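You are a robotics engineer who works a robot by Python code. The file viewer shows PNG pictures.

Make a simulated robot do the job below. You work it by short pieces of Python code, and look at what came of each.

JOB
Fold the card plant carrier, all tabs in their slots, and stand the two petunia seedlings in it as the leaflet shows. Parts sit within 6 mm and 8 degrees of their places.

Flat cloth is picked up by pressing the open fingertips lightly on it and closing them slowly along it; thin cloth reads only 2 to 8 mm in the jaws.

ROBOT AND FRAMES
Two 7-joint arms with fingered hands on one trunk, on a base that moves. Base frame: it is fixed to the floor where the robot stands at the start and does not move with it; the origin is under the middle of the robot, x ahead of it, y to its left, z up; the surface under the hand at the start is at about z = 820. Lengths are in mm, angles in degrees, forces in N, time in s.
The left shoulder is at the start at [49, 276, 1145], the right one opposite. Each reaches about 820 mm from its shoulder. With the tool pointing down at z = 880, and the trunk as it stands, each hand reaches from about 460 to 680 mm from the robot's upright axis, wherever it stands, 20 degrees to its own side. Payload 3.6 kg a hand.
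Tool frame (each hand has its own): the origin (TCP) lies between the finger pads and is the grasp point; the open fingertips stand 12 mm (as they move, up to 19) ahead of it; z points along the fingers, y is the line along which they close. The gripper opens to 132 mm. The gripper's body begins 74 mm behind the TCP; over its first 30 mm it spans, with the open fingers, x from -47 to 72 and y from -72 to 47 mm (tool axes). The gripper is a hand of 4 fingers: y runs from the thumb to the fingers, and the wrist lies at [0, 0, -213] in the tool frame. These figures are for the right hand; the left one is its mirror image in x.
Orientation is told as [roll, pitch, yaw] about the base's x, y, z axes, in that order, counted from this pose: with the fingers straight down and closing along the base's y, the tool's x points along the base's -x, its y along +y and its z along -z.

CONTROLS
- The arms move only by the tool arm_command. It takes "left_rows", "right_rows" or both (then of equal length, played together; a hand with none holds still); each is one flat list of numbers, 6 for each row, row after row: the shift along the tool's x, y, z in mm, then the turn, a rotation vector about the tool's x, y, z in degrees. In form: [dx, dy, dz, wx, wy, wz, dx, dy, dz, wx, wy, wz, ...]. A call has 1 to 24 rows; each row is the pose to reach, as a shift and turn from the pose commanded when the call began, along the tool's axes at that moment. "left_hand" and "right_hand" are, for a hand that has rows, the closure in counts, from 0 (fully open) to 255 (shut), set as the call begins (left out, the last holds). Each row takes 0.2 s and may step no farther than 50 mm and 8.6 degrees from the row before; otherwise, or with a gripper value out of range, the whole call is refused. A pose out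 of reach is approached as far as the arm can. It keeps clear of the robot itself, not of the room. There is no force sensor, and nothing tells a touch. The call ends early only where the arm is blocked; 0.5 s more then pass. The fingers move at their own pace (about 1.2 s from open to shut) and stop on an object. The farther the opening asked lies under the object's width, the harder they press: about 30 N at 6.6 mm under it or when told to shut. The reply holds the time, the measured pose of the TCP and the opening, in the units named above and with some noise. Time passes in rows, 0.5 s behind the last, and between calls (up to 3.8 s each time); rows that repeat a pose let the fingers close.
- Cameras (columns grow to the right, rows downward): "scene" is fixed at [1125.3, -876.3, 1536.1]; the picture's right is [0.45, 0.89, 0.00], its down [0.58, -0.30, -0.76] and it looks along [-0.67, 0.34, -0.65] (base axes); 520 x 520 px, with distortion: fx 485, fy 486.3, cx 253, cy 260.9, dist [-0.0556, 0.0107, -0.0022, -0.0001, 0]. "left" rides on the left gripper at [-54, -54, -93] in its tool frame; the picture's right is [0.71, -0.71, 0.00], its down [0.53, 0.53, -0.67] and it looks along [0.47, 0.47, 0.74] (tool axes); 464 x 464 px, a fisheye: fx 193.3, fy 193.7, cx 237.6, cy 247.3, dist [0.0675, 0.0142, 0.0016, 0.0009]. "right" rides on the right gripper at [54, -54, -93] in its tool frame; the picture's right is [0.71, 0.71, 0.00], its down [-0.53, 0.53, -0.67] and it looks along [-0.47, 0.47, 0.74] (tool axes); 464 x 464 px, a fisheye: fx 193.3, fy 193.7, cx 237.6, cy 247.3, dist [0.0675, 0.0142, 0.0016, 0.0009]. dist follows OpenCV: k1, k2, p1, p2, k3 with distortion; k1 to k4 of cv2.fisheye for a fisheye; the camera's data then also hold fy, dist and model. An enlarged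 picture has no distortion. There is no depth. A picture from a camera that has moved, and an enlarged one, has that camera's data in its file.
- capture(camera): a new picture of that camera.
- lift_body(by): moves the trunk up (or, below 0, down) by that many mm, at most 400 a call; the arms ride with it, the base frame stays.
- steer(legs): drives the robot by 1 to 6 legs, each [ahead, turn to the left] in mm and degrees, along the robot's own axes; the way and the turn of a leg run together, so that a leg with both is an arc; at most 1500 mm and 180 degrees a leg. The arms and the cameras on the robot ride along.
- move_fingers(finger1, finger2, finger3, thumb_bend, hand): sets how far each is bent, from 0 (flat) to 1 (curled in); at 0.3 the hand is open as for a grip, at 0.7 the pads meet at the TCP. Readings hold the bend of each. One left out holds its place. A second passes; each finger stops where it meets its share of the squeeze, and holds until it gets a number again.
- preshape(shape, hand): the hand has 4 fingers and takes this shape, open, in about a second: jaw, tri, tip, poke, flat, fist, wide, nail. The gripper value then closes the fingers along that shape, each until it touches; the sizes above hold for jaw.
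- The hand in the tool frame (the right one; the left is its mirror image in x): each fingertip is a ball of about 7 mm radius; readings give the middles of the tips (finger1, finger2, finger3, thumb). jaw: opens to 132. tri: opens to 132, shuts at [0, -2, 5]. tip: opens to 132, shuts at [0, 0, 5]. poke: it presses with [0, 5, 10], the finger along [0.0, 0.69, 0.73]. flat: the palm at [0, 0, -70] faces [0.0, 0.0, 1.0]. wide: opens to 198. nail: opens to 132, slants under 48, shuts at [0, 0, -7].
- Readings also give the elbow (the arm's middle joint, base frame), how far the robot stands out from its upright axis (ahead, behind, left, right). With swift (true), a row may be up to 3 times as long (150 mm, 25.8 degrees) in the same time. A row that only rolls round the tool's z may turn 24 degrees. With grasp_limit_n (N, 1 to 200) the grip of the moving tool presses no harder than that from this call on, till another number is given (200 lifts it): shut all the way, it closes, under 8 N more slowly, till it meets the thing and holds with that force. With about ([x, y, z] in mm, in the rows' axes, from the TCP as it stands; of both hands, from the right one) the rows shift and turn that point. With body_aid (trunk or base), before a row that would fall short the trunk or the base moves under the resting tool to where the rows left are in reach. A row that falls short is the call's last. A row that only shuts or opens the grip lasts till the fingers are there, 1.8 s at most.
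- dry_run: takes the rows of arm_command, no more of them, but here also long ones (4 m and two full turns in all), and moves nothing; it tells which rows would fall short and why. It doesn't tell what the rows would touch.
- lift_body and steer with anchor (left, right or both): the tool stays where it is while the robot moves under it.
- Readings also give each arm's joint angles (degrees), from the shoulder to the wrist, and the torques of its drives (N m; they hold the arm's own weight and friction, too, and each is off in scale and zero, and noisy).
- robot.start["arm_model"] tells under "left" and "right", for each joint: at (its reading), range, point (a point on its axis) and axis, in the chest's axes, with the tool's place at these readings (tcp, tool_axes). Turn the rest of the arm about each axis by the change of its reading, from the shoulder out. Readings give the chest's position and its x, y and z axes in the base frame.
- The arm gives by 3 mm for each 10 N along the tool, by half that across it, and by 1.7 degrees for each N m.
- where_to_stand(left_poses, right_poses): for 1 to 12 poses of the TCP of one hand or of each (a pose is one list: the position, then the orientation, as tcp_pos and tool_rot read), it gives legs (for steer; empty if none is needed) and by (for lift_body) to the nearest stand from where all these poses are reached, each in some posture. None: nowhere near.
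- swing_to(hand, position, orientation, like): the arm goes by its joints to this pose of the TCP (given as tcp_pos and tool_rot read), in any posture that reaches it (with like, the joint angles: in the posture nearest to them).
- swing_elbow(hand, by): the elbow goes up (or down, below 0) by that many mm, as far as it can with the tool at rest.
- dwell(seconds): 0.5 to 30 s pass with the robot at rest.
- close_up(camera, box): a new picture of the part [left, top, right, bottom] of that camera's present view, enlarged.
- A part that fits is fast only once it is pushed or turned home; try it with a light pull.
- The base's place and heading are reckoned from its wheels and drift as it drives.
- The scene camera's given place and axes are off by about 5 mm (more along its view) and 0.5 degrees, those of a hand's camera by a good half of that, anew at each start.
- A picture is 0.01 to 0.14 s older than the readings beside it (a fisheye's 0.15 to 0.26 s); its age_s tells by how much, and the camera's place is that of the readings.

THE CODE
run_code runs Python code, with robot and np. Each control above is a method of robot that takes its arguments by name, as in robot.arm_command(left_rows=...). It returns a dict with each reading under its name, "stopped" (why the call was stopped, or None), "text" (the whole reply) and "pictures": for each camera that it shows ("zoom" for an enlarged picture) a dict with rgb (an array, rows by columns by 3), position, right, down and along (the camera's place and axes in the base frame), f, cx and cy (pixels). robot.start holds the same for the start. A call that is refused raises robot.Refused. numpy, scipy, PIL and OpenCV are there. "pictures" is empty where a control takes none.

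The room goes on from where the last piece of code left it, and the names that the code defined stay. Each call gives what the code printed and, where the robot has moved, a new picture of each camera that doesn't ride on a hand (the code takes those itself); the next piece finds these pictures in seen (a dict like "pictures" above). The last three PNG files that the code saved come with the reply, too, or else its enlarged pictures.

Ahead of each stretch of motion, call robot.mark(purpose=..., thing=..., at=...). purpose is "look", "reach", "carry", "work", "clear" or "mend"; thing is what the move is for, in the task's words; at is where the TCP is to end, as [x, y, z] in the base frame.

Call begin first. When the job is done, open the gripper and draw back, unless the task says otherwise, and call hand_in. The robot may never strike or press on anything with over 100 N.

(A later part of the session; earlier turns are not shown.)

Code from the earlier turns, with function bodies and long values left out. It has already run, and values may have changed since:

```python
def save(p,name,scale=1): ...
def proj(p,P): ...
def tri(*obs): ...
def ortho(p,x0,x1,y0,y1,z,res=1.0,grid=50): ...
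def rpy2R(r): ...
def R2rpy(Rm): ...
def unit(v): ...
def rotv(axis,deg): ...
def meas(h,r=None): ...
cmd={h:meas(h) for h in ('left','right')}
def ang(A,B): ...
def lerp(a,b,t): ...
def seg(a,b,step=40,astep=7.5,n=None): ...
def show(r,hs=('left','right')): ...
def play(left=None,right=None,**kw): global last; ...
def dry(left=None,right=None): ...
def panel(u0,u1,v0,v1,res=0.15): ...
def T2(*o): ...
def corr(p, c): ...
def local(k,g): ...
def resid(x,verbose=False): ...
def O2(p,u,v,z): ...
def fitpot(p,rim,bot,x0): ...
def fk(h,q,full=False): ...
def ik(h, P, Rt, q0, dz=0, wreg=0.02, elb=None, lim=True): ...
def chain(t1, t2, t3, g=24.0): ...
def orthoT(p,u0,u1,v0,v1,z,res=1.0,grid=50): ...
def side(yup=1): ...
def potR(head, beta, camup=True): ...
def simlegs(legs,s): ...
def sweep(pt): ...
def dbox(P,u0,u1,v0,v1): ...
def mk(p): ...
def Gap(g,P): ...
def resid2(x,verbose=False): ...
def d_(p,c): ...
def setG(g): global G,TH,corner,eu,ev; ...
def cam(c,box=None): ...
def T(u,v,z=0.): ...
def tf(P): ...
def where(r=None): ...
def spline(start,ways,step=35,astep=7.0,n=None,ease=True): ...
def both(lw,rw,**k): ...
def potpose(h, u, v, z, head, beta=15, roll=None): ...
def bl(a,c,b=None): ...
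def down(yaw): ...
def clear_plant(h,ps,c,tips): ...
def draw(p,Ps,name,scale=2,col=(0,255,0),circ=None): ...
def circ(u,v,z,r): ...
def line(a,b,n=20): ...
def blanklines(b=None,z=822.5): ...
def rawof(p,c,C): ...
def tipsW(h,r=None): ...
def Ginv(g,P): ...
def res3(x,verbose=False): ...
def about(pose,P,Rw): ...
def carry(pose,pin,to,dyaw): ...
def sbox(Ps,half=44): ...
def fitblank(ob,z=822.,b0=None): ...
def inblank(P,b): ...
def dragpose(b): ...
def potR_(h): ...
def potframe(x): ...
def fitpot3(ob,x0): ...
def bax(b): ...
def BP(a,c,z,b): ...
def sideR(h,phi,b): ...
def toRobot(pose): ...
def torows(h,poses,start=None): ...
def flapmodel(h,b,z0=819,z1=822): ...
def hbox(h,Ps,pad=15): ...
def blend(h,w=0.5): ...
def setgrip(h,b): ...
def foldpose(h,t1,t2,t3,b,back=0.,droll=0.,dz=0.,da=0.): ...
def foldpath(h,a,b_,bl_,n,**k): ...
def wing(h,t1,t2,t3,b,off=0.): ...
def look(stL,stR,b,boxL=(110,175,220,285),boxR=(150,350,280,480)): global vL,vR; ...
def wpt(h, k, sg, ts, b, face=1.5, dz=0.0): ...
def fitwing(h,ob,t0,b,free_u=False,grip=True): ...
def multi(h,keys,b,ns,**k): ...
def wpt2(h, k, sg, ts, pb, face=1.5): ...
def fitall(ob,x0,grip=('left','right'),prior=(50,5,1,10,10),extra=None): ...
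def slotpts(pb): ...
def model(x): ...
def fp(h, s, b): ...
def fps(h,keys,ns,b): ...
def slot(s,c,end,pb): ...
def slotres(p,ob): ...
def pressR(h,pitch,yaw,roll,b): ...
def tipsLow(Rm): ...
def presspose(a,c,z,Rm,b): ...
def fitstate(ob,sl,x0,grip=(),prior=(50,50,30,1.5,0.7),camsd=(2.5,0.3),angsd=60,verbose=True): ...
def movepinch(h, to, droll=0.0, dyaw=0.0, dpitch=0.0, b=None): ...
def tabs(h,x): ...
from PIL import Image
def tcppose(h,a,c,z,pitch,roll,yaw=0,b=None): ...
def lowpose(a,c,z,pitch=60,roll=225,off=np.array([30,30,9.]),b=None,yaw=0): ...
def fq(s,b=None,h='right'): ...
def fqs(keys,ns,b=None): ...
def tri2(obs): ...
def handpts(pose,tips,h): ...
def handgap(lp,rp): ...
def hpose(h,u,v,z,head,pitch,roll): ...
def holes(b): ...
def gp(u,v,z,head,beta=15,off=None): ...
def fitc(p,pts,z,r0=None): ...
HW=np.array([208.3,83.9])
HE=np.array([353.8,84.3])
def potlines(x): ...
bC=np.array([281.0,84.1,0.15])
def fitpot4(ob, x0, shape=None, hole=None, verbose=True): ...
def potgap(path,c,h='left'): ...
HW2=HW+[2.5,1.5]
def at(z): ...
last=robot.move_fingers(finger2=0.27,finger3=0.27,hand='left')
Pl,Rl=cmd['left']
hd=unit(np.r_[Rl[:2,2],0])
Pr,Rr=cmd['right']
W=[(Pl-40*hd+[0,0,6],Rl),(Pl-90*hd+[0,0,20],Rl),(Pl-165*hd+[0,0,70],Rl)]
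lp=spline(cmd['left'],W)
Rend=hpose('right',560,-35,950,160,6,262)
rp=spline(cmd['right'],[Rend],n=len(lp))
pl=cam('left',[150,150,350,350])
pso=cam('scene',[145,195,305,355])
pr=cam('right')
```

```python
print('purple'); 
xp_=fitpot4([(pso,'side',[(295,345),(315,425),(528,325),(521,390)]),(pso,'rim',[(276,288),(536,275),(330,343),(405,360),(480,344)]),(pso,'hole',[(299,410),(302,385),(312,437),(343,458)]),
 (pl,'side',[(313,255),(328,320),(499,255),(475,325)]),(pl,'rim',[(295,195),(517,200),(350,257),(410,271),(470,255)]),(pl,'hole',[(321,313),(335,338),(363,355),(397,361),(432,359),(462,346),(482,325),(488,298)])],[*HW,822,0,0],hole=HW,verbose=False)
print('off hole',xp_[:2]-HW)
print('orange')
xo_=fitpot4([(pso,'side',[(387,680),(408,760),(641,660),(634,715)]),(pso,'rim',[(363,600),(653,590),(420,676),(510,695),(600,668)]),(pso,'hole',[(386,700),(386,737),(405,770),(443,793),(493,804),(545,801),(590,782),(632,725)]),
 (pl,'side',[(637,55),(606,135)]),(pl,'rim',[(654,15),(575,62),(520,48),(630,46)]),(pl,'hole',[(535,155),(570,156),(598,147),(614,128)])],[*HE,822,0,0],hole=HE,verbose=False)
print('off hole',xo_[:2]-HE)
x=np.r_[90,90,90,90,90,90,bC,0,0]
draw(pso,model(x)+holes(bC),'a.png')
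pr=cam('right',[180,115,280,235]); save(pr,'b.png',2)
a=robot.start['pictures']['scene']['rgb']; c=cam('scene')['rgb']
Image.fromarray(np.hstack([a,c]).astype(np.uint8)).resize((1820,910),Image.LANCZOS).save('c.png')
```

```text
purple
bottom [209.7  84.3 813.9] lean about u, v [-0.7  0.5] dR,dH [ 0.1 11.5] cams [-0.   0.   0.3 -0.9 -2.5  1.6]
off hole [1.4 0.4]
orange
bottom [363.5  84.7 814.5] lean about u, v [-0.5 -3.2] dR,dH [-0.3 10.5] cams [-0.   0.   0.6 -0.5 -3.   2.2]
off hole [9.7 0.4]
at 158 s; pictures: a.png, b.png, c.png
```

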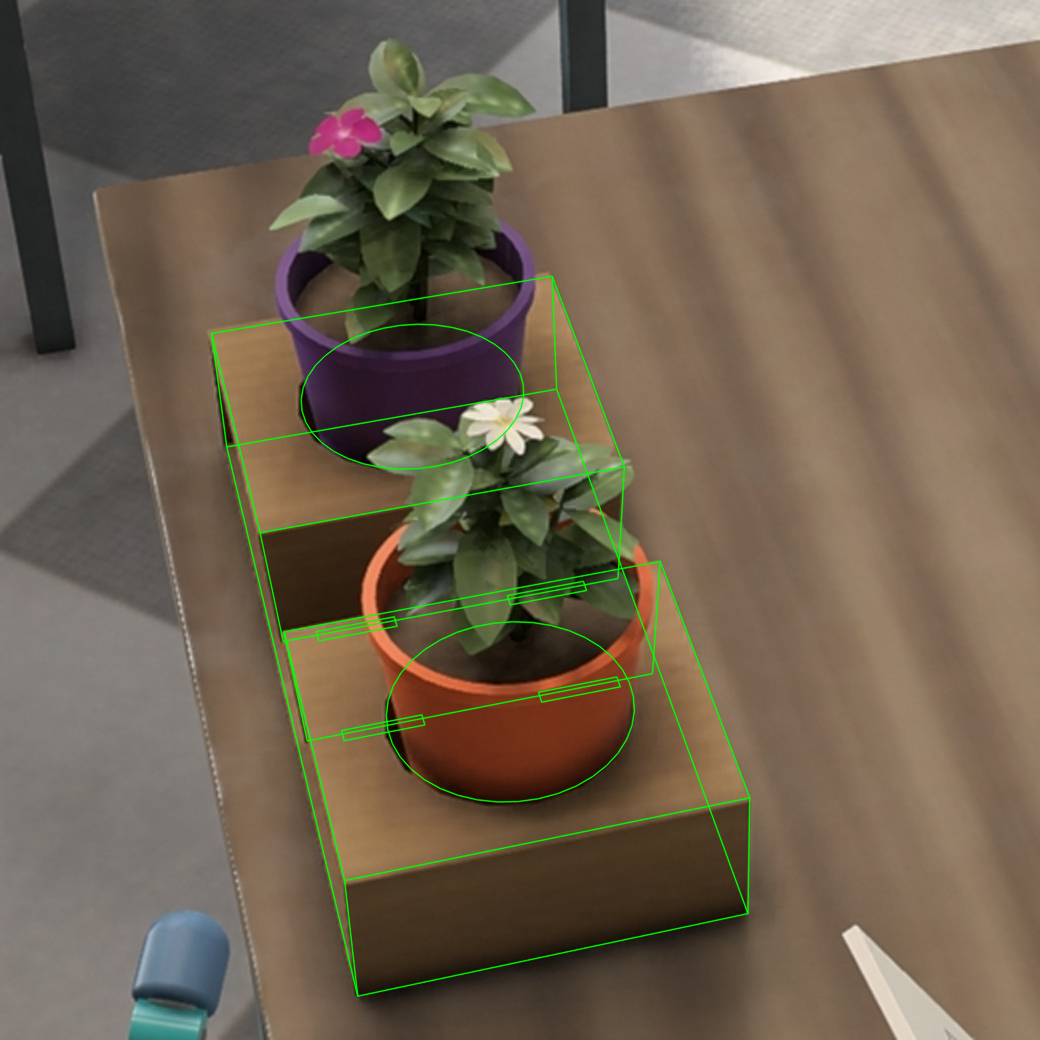

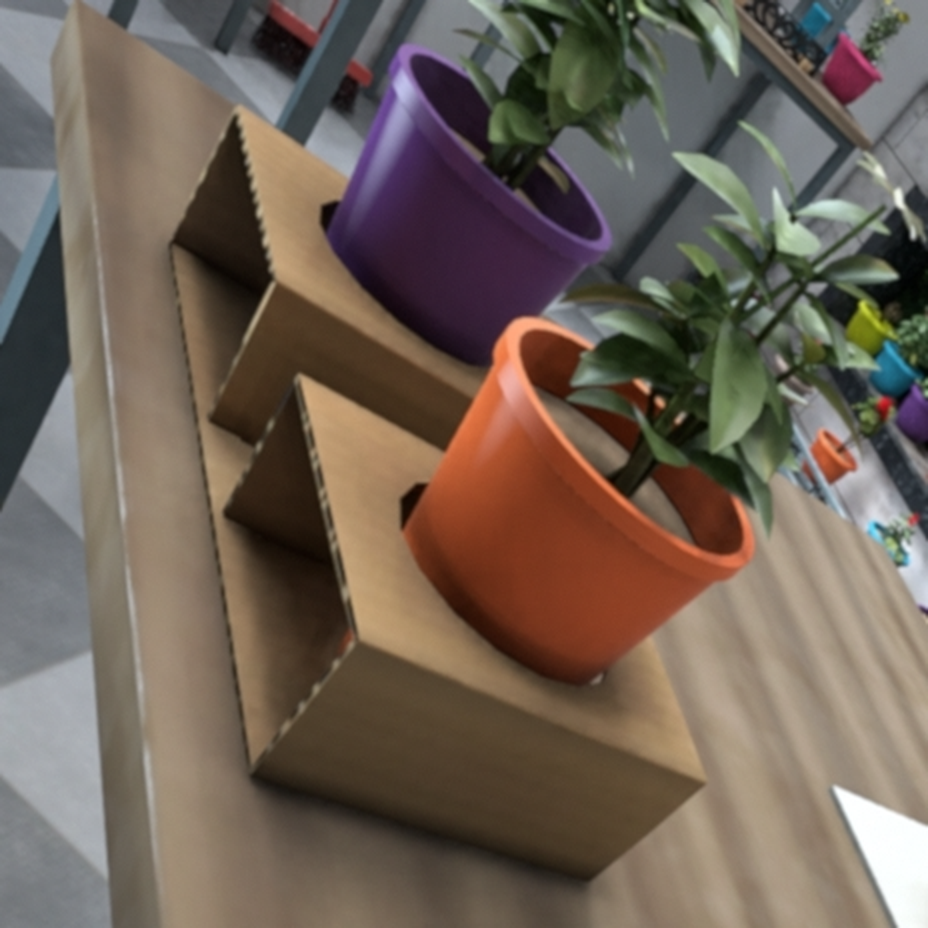

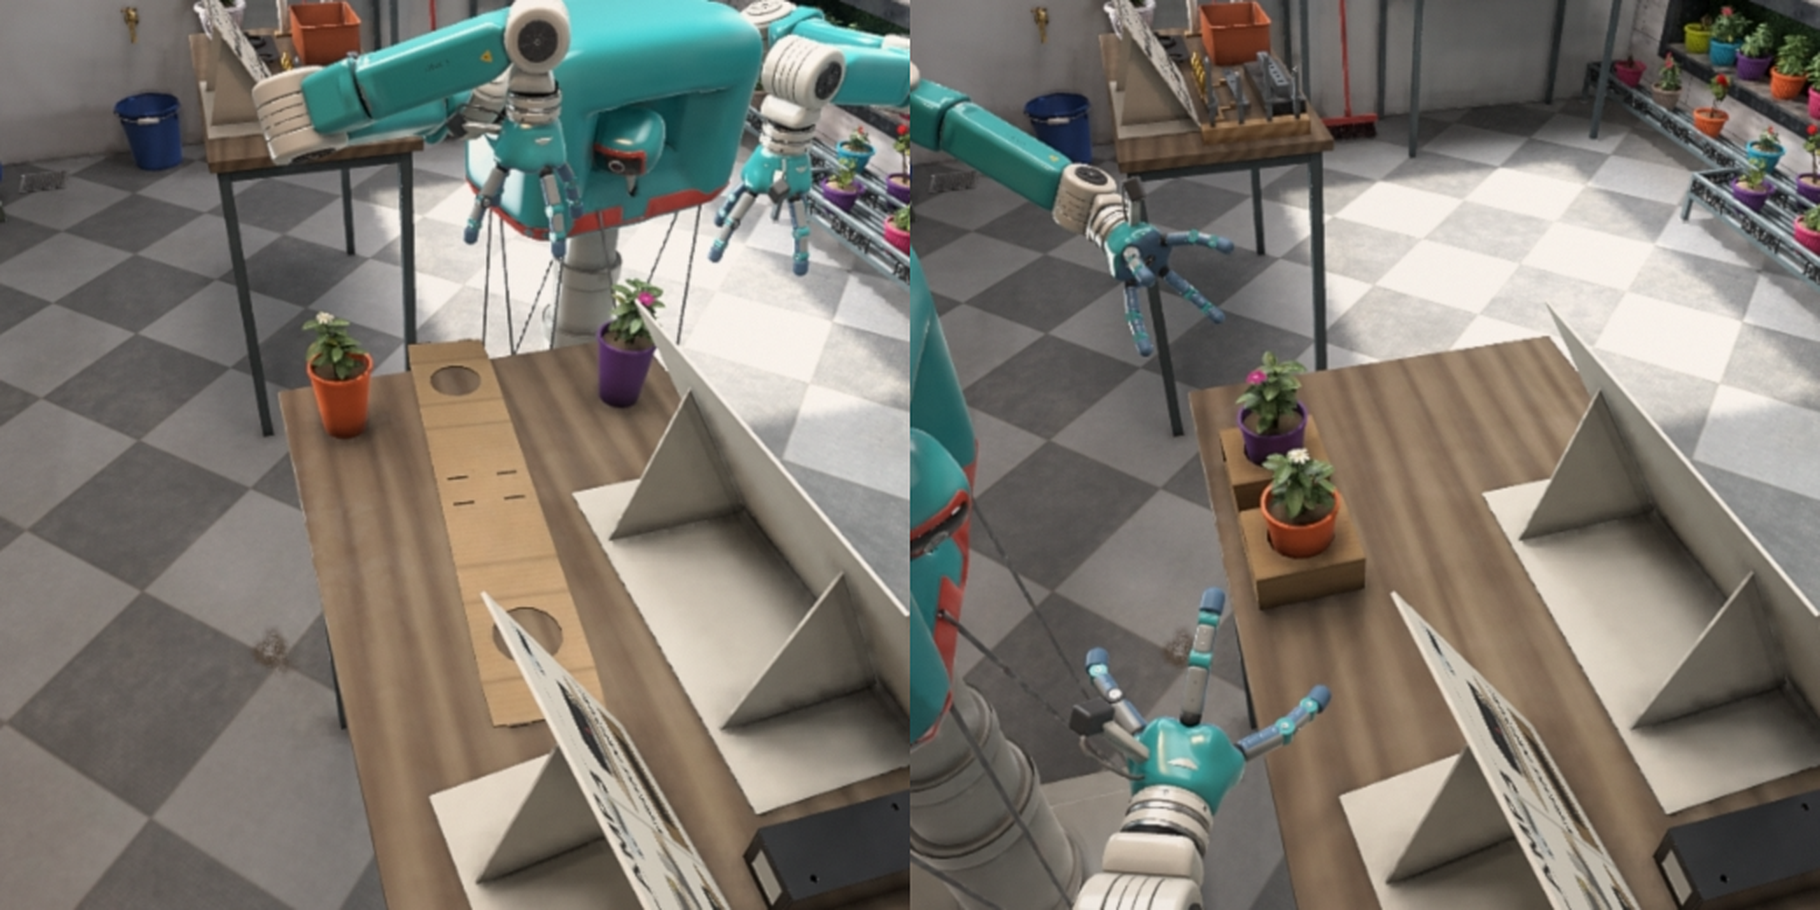

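```python
print('orange')
xo_=fitpot4([(pso,'side',[(387,680),(408,760),(641,660),(634,715)]),(pso,'rim',[(363,600),(653,590),(420,676),(510,695),(600,668)]),(pso,'hole',[(386,700),(386,737),(405,770),(443,793),(493,804),(545,801),(590,782),(632,725)]),
 (pr,'side',[(480,388),(445,452),(408,522),(695,598),(650,636),(612,667)]),(pr,'rim',[(512,322),(754,545),(530,420),(620,515),(690,555)]),(pr,'hole',[(400,500),(402,528),(414,486),(440,592),(510,658),(575,685),(597,685)])],[*HE,822,0,0],hole=HE,shape=(0.6,1.5))
B,Rm=potframe(xo_[:5]); print('off hole: foot',xo_[:2]-HE,'at the panel',tf(B+Rm@[0,0,50])[:2]-HE,'rim',tf(B+Rm@[0,0,99])-np.r_[HE,0])
print('purple')
xp_=fitpot4([(pso,'side',[(295,345),(315,425),(528,325),(521,390)]),(pso,'rim',[(276,288),(536,275),(330,343),(405,360),(480,344)]),(pso,'hole',[(299,410),(302,385),(312,437),(343,458)]),
 (pl,'side',[(313,255),(328,320),(499,255),(475,325)]),(pl,'rim',[(295,195),(517,200),(350,257),(410,271),(470,255)]),(pl,'hole',[(321,313),(335,338),(363,355),(397,361),(432,359),(462,346),(482,325),(488,298)])],[*HW,822,0,0],hole=HW,shape=(0.6,1.5))
B,Rm=potframe(xp_[:5]); print('off hole: foot',xp_[:2]-HW,'at the panel',tf(B+Rm@[0,0,50])[:2]-HW,'rim',tf(B+Rm@[0,0,99])-np.r_[HW,0])
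```

```text
orange
bottom [355.8  86.9 821.3] lean about u, v [ 0.7 -1.1] dR,dH [-0. -0.] cams [ 3.4 -0.6  0.3 -0.4  0.   0. ]
res [ 0.4  0.8  0.8  0.7 -0.6 -0.3 -0.8 -0.1 -0.2  0.3  0.3  0.5 -0.1 -0.2  0.3  0.3 -0.2  0.4  0.7  0.6  0.6  0.4  0.1  0.7  1.   0.7  0.9 -0.3  0.2 -0.1 -0.2
 -0.6 -0.2 -0.2  0.6]
off hole: foot [2.  2.6] at the panel [1. 2.] rim [  0.1   1.4 920.2]
purple
bottom [209.   83.9 824.3] lean about u, v [-1.   0.9] dR,dH [0. 0.] cams [-0.   0.   0.2 -0.9 -2.6  1.6]
res [ 0.6  0.4  0.7  1.1  0.1 -0.9 -0.8  0.1  0.1  0.1  0.   0.2 -0.1  0.2  0.8  0.9  0.5 -0.6 -0.7 -0.4  0.6 -0.7 -0.6  0.4  0.2 -0.4 -0.1 -0.  -0.  -0.4]
off hole: foot [0.7 0. ] at the panel [1.4 0.8] rim [  2.2   1.7 923.2]
at 158 s; pictures: none, as the robot has not moved
```

Request:
hand_in()

```text
Handed in.
```

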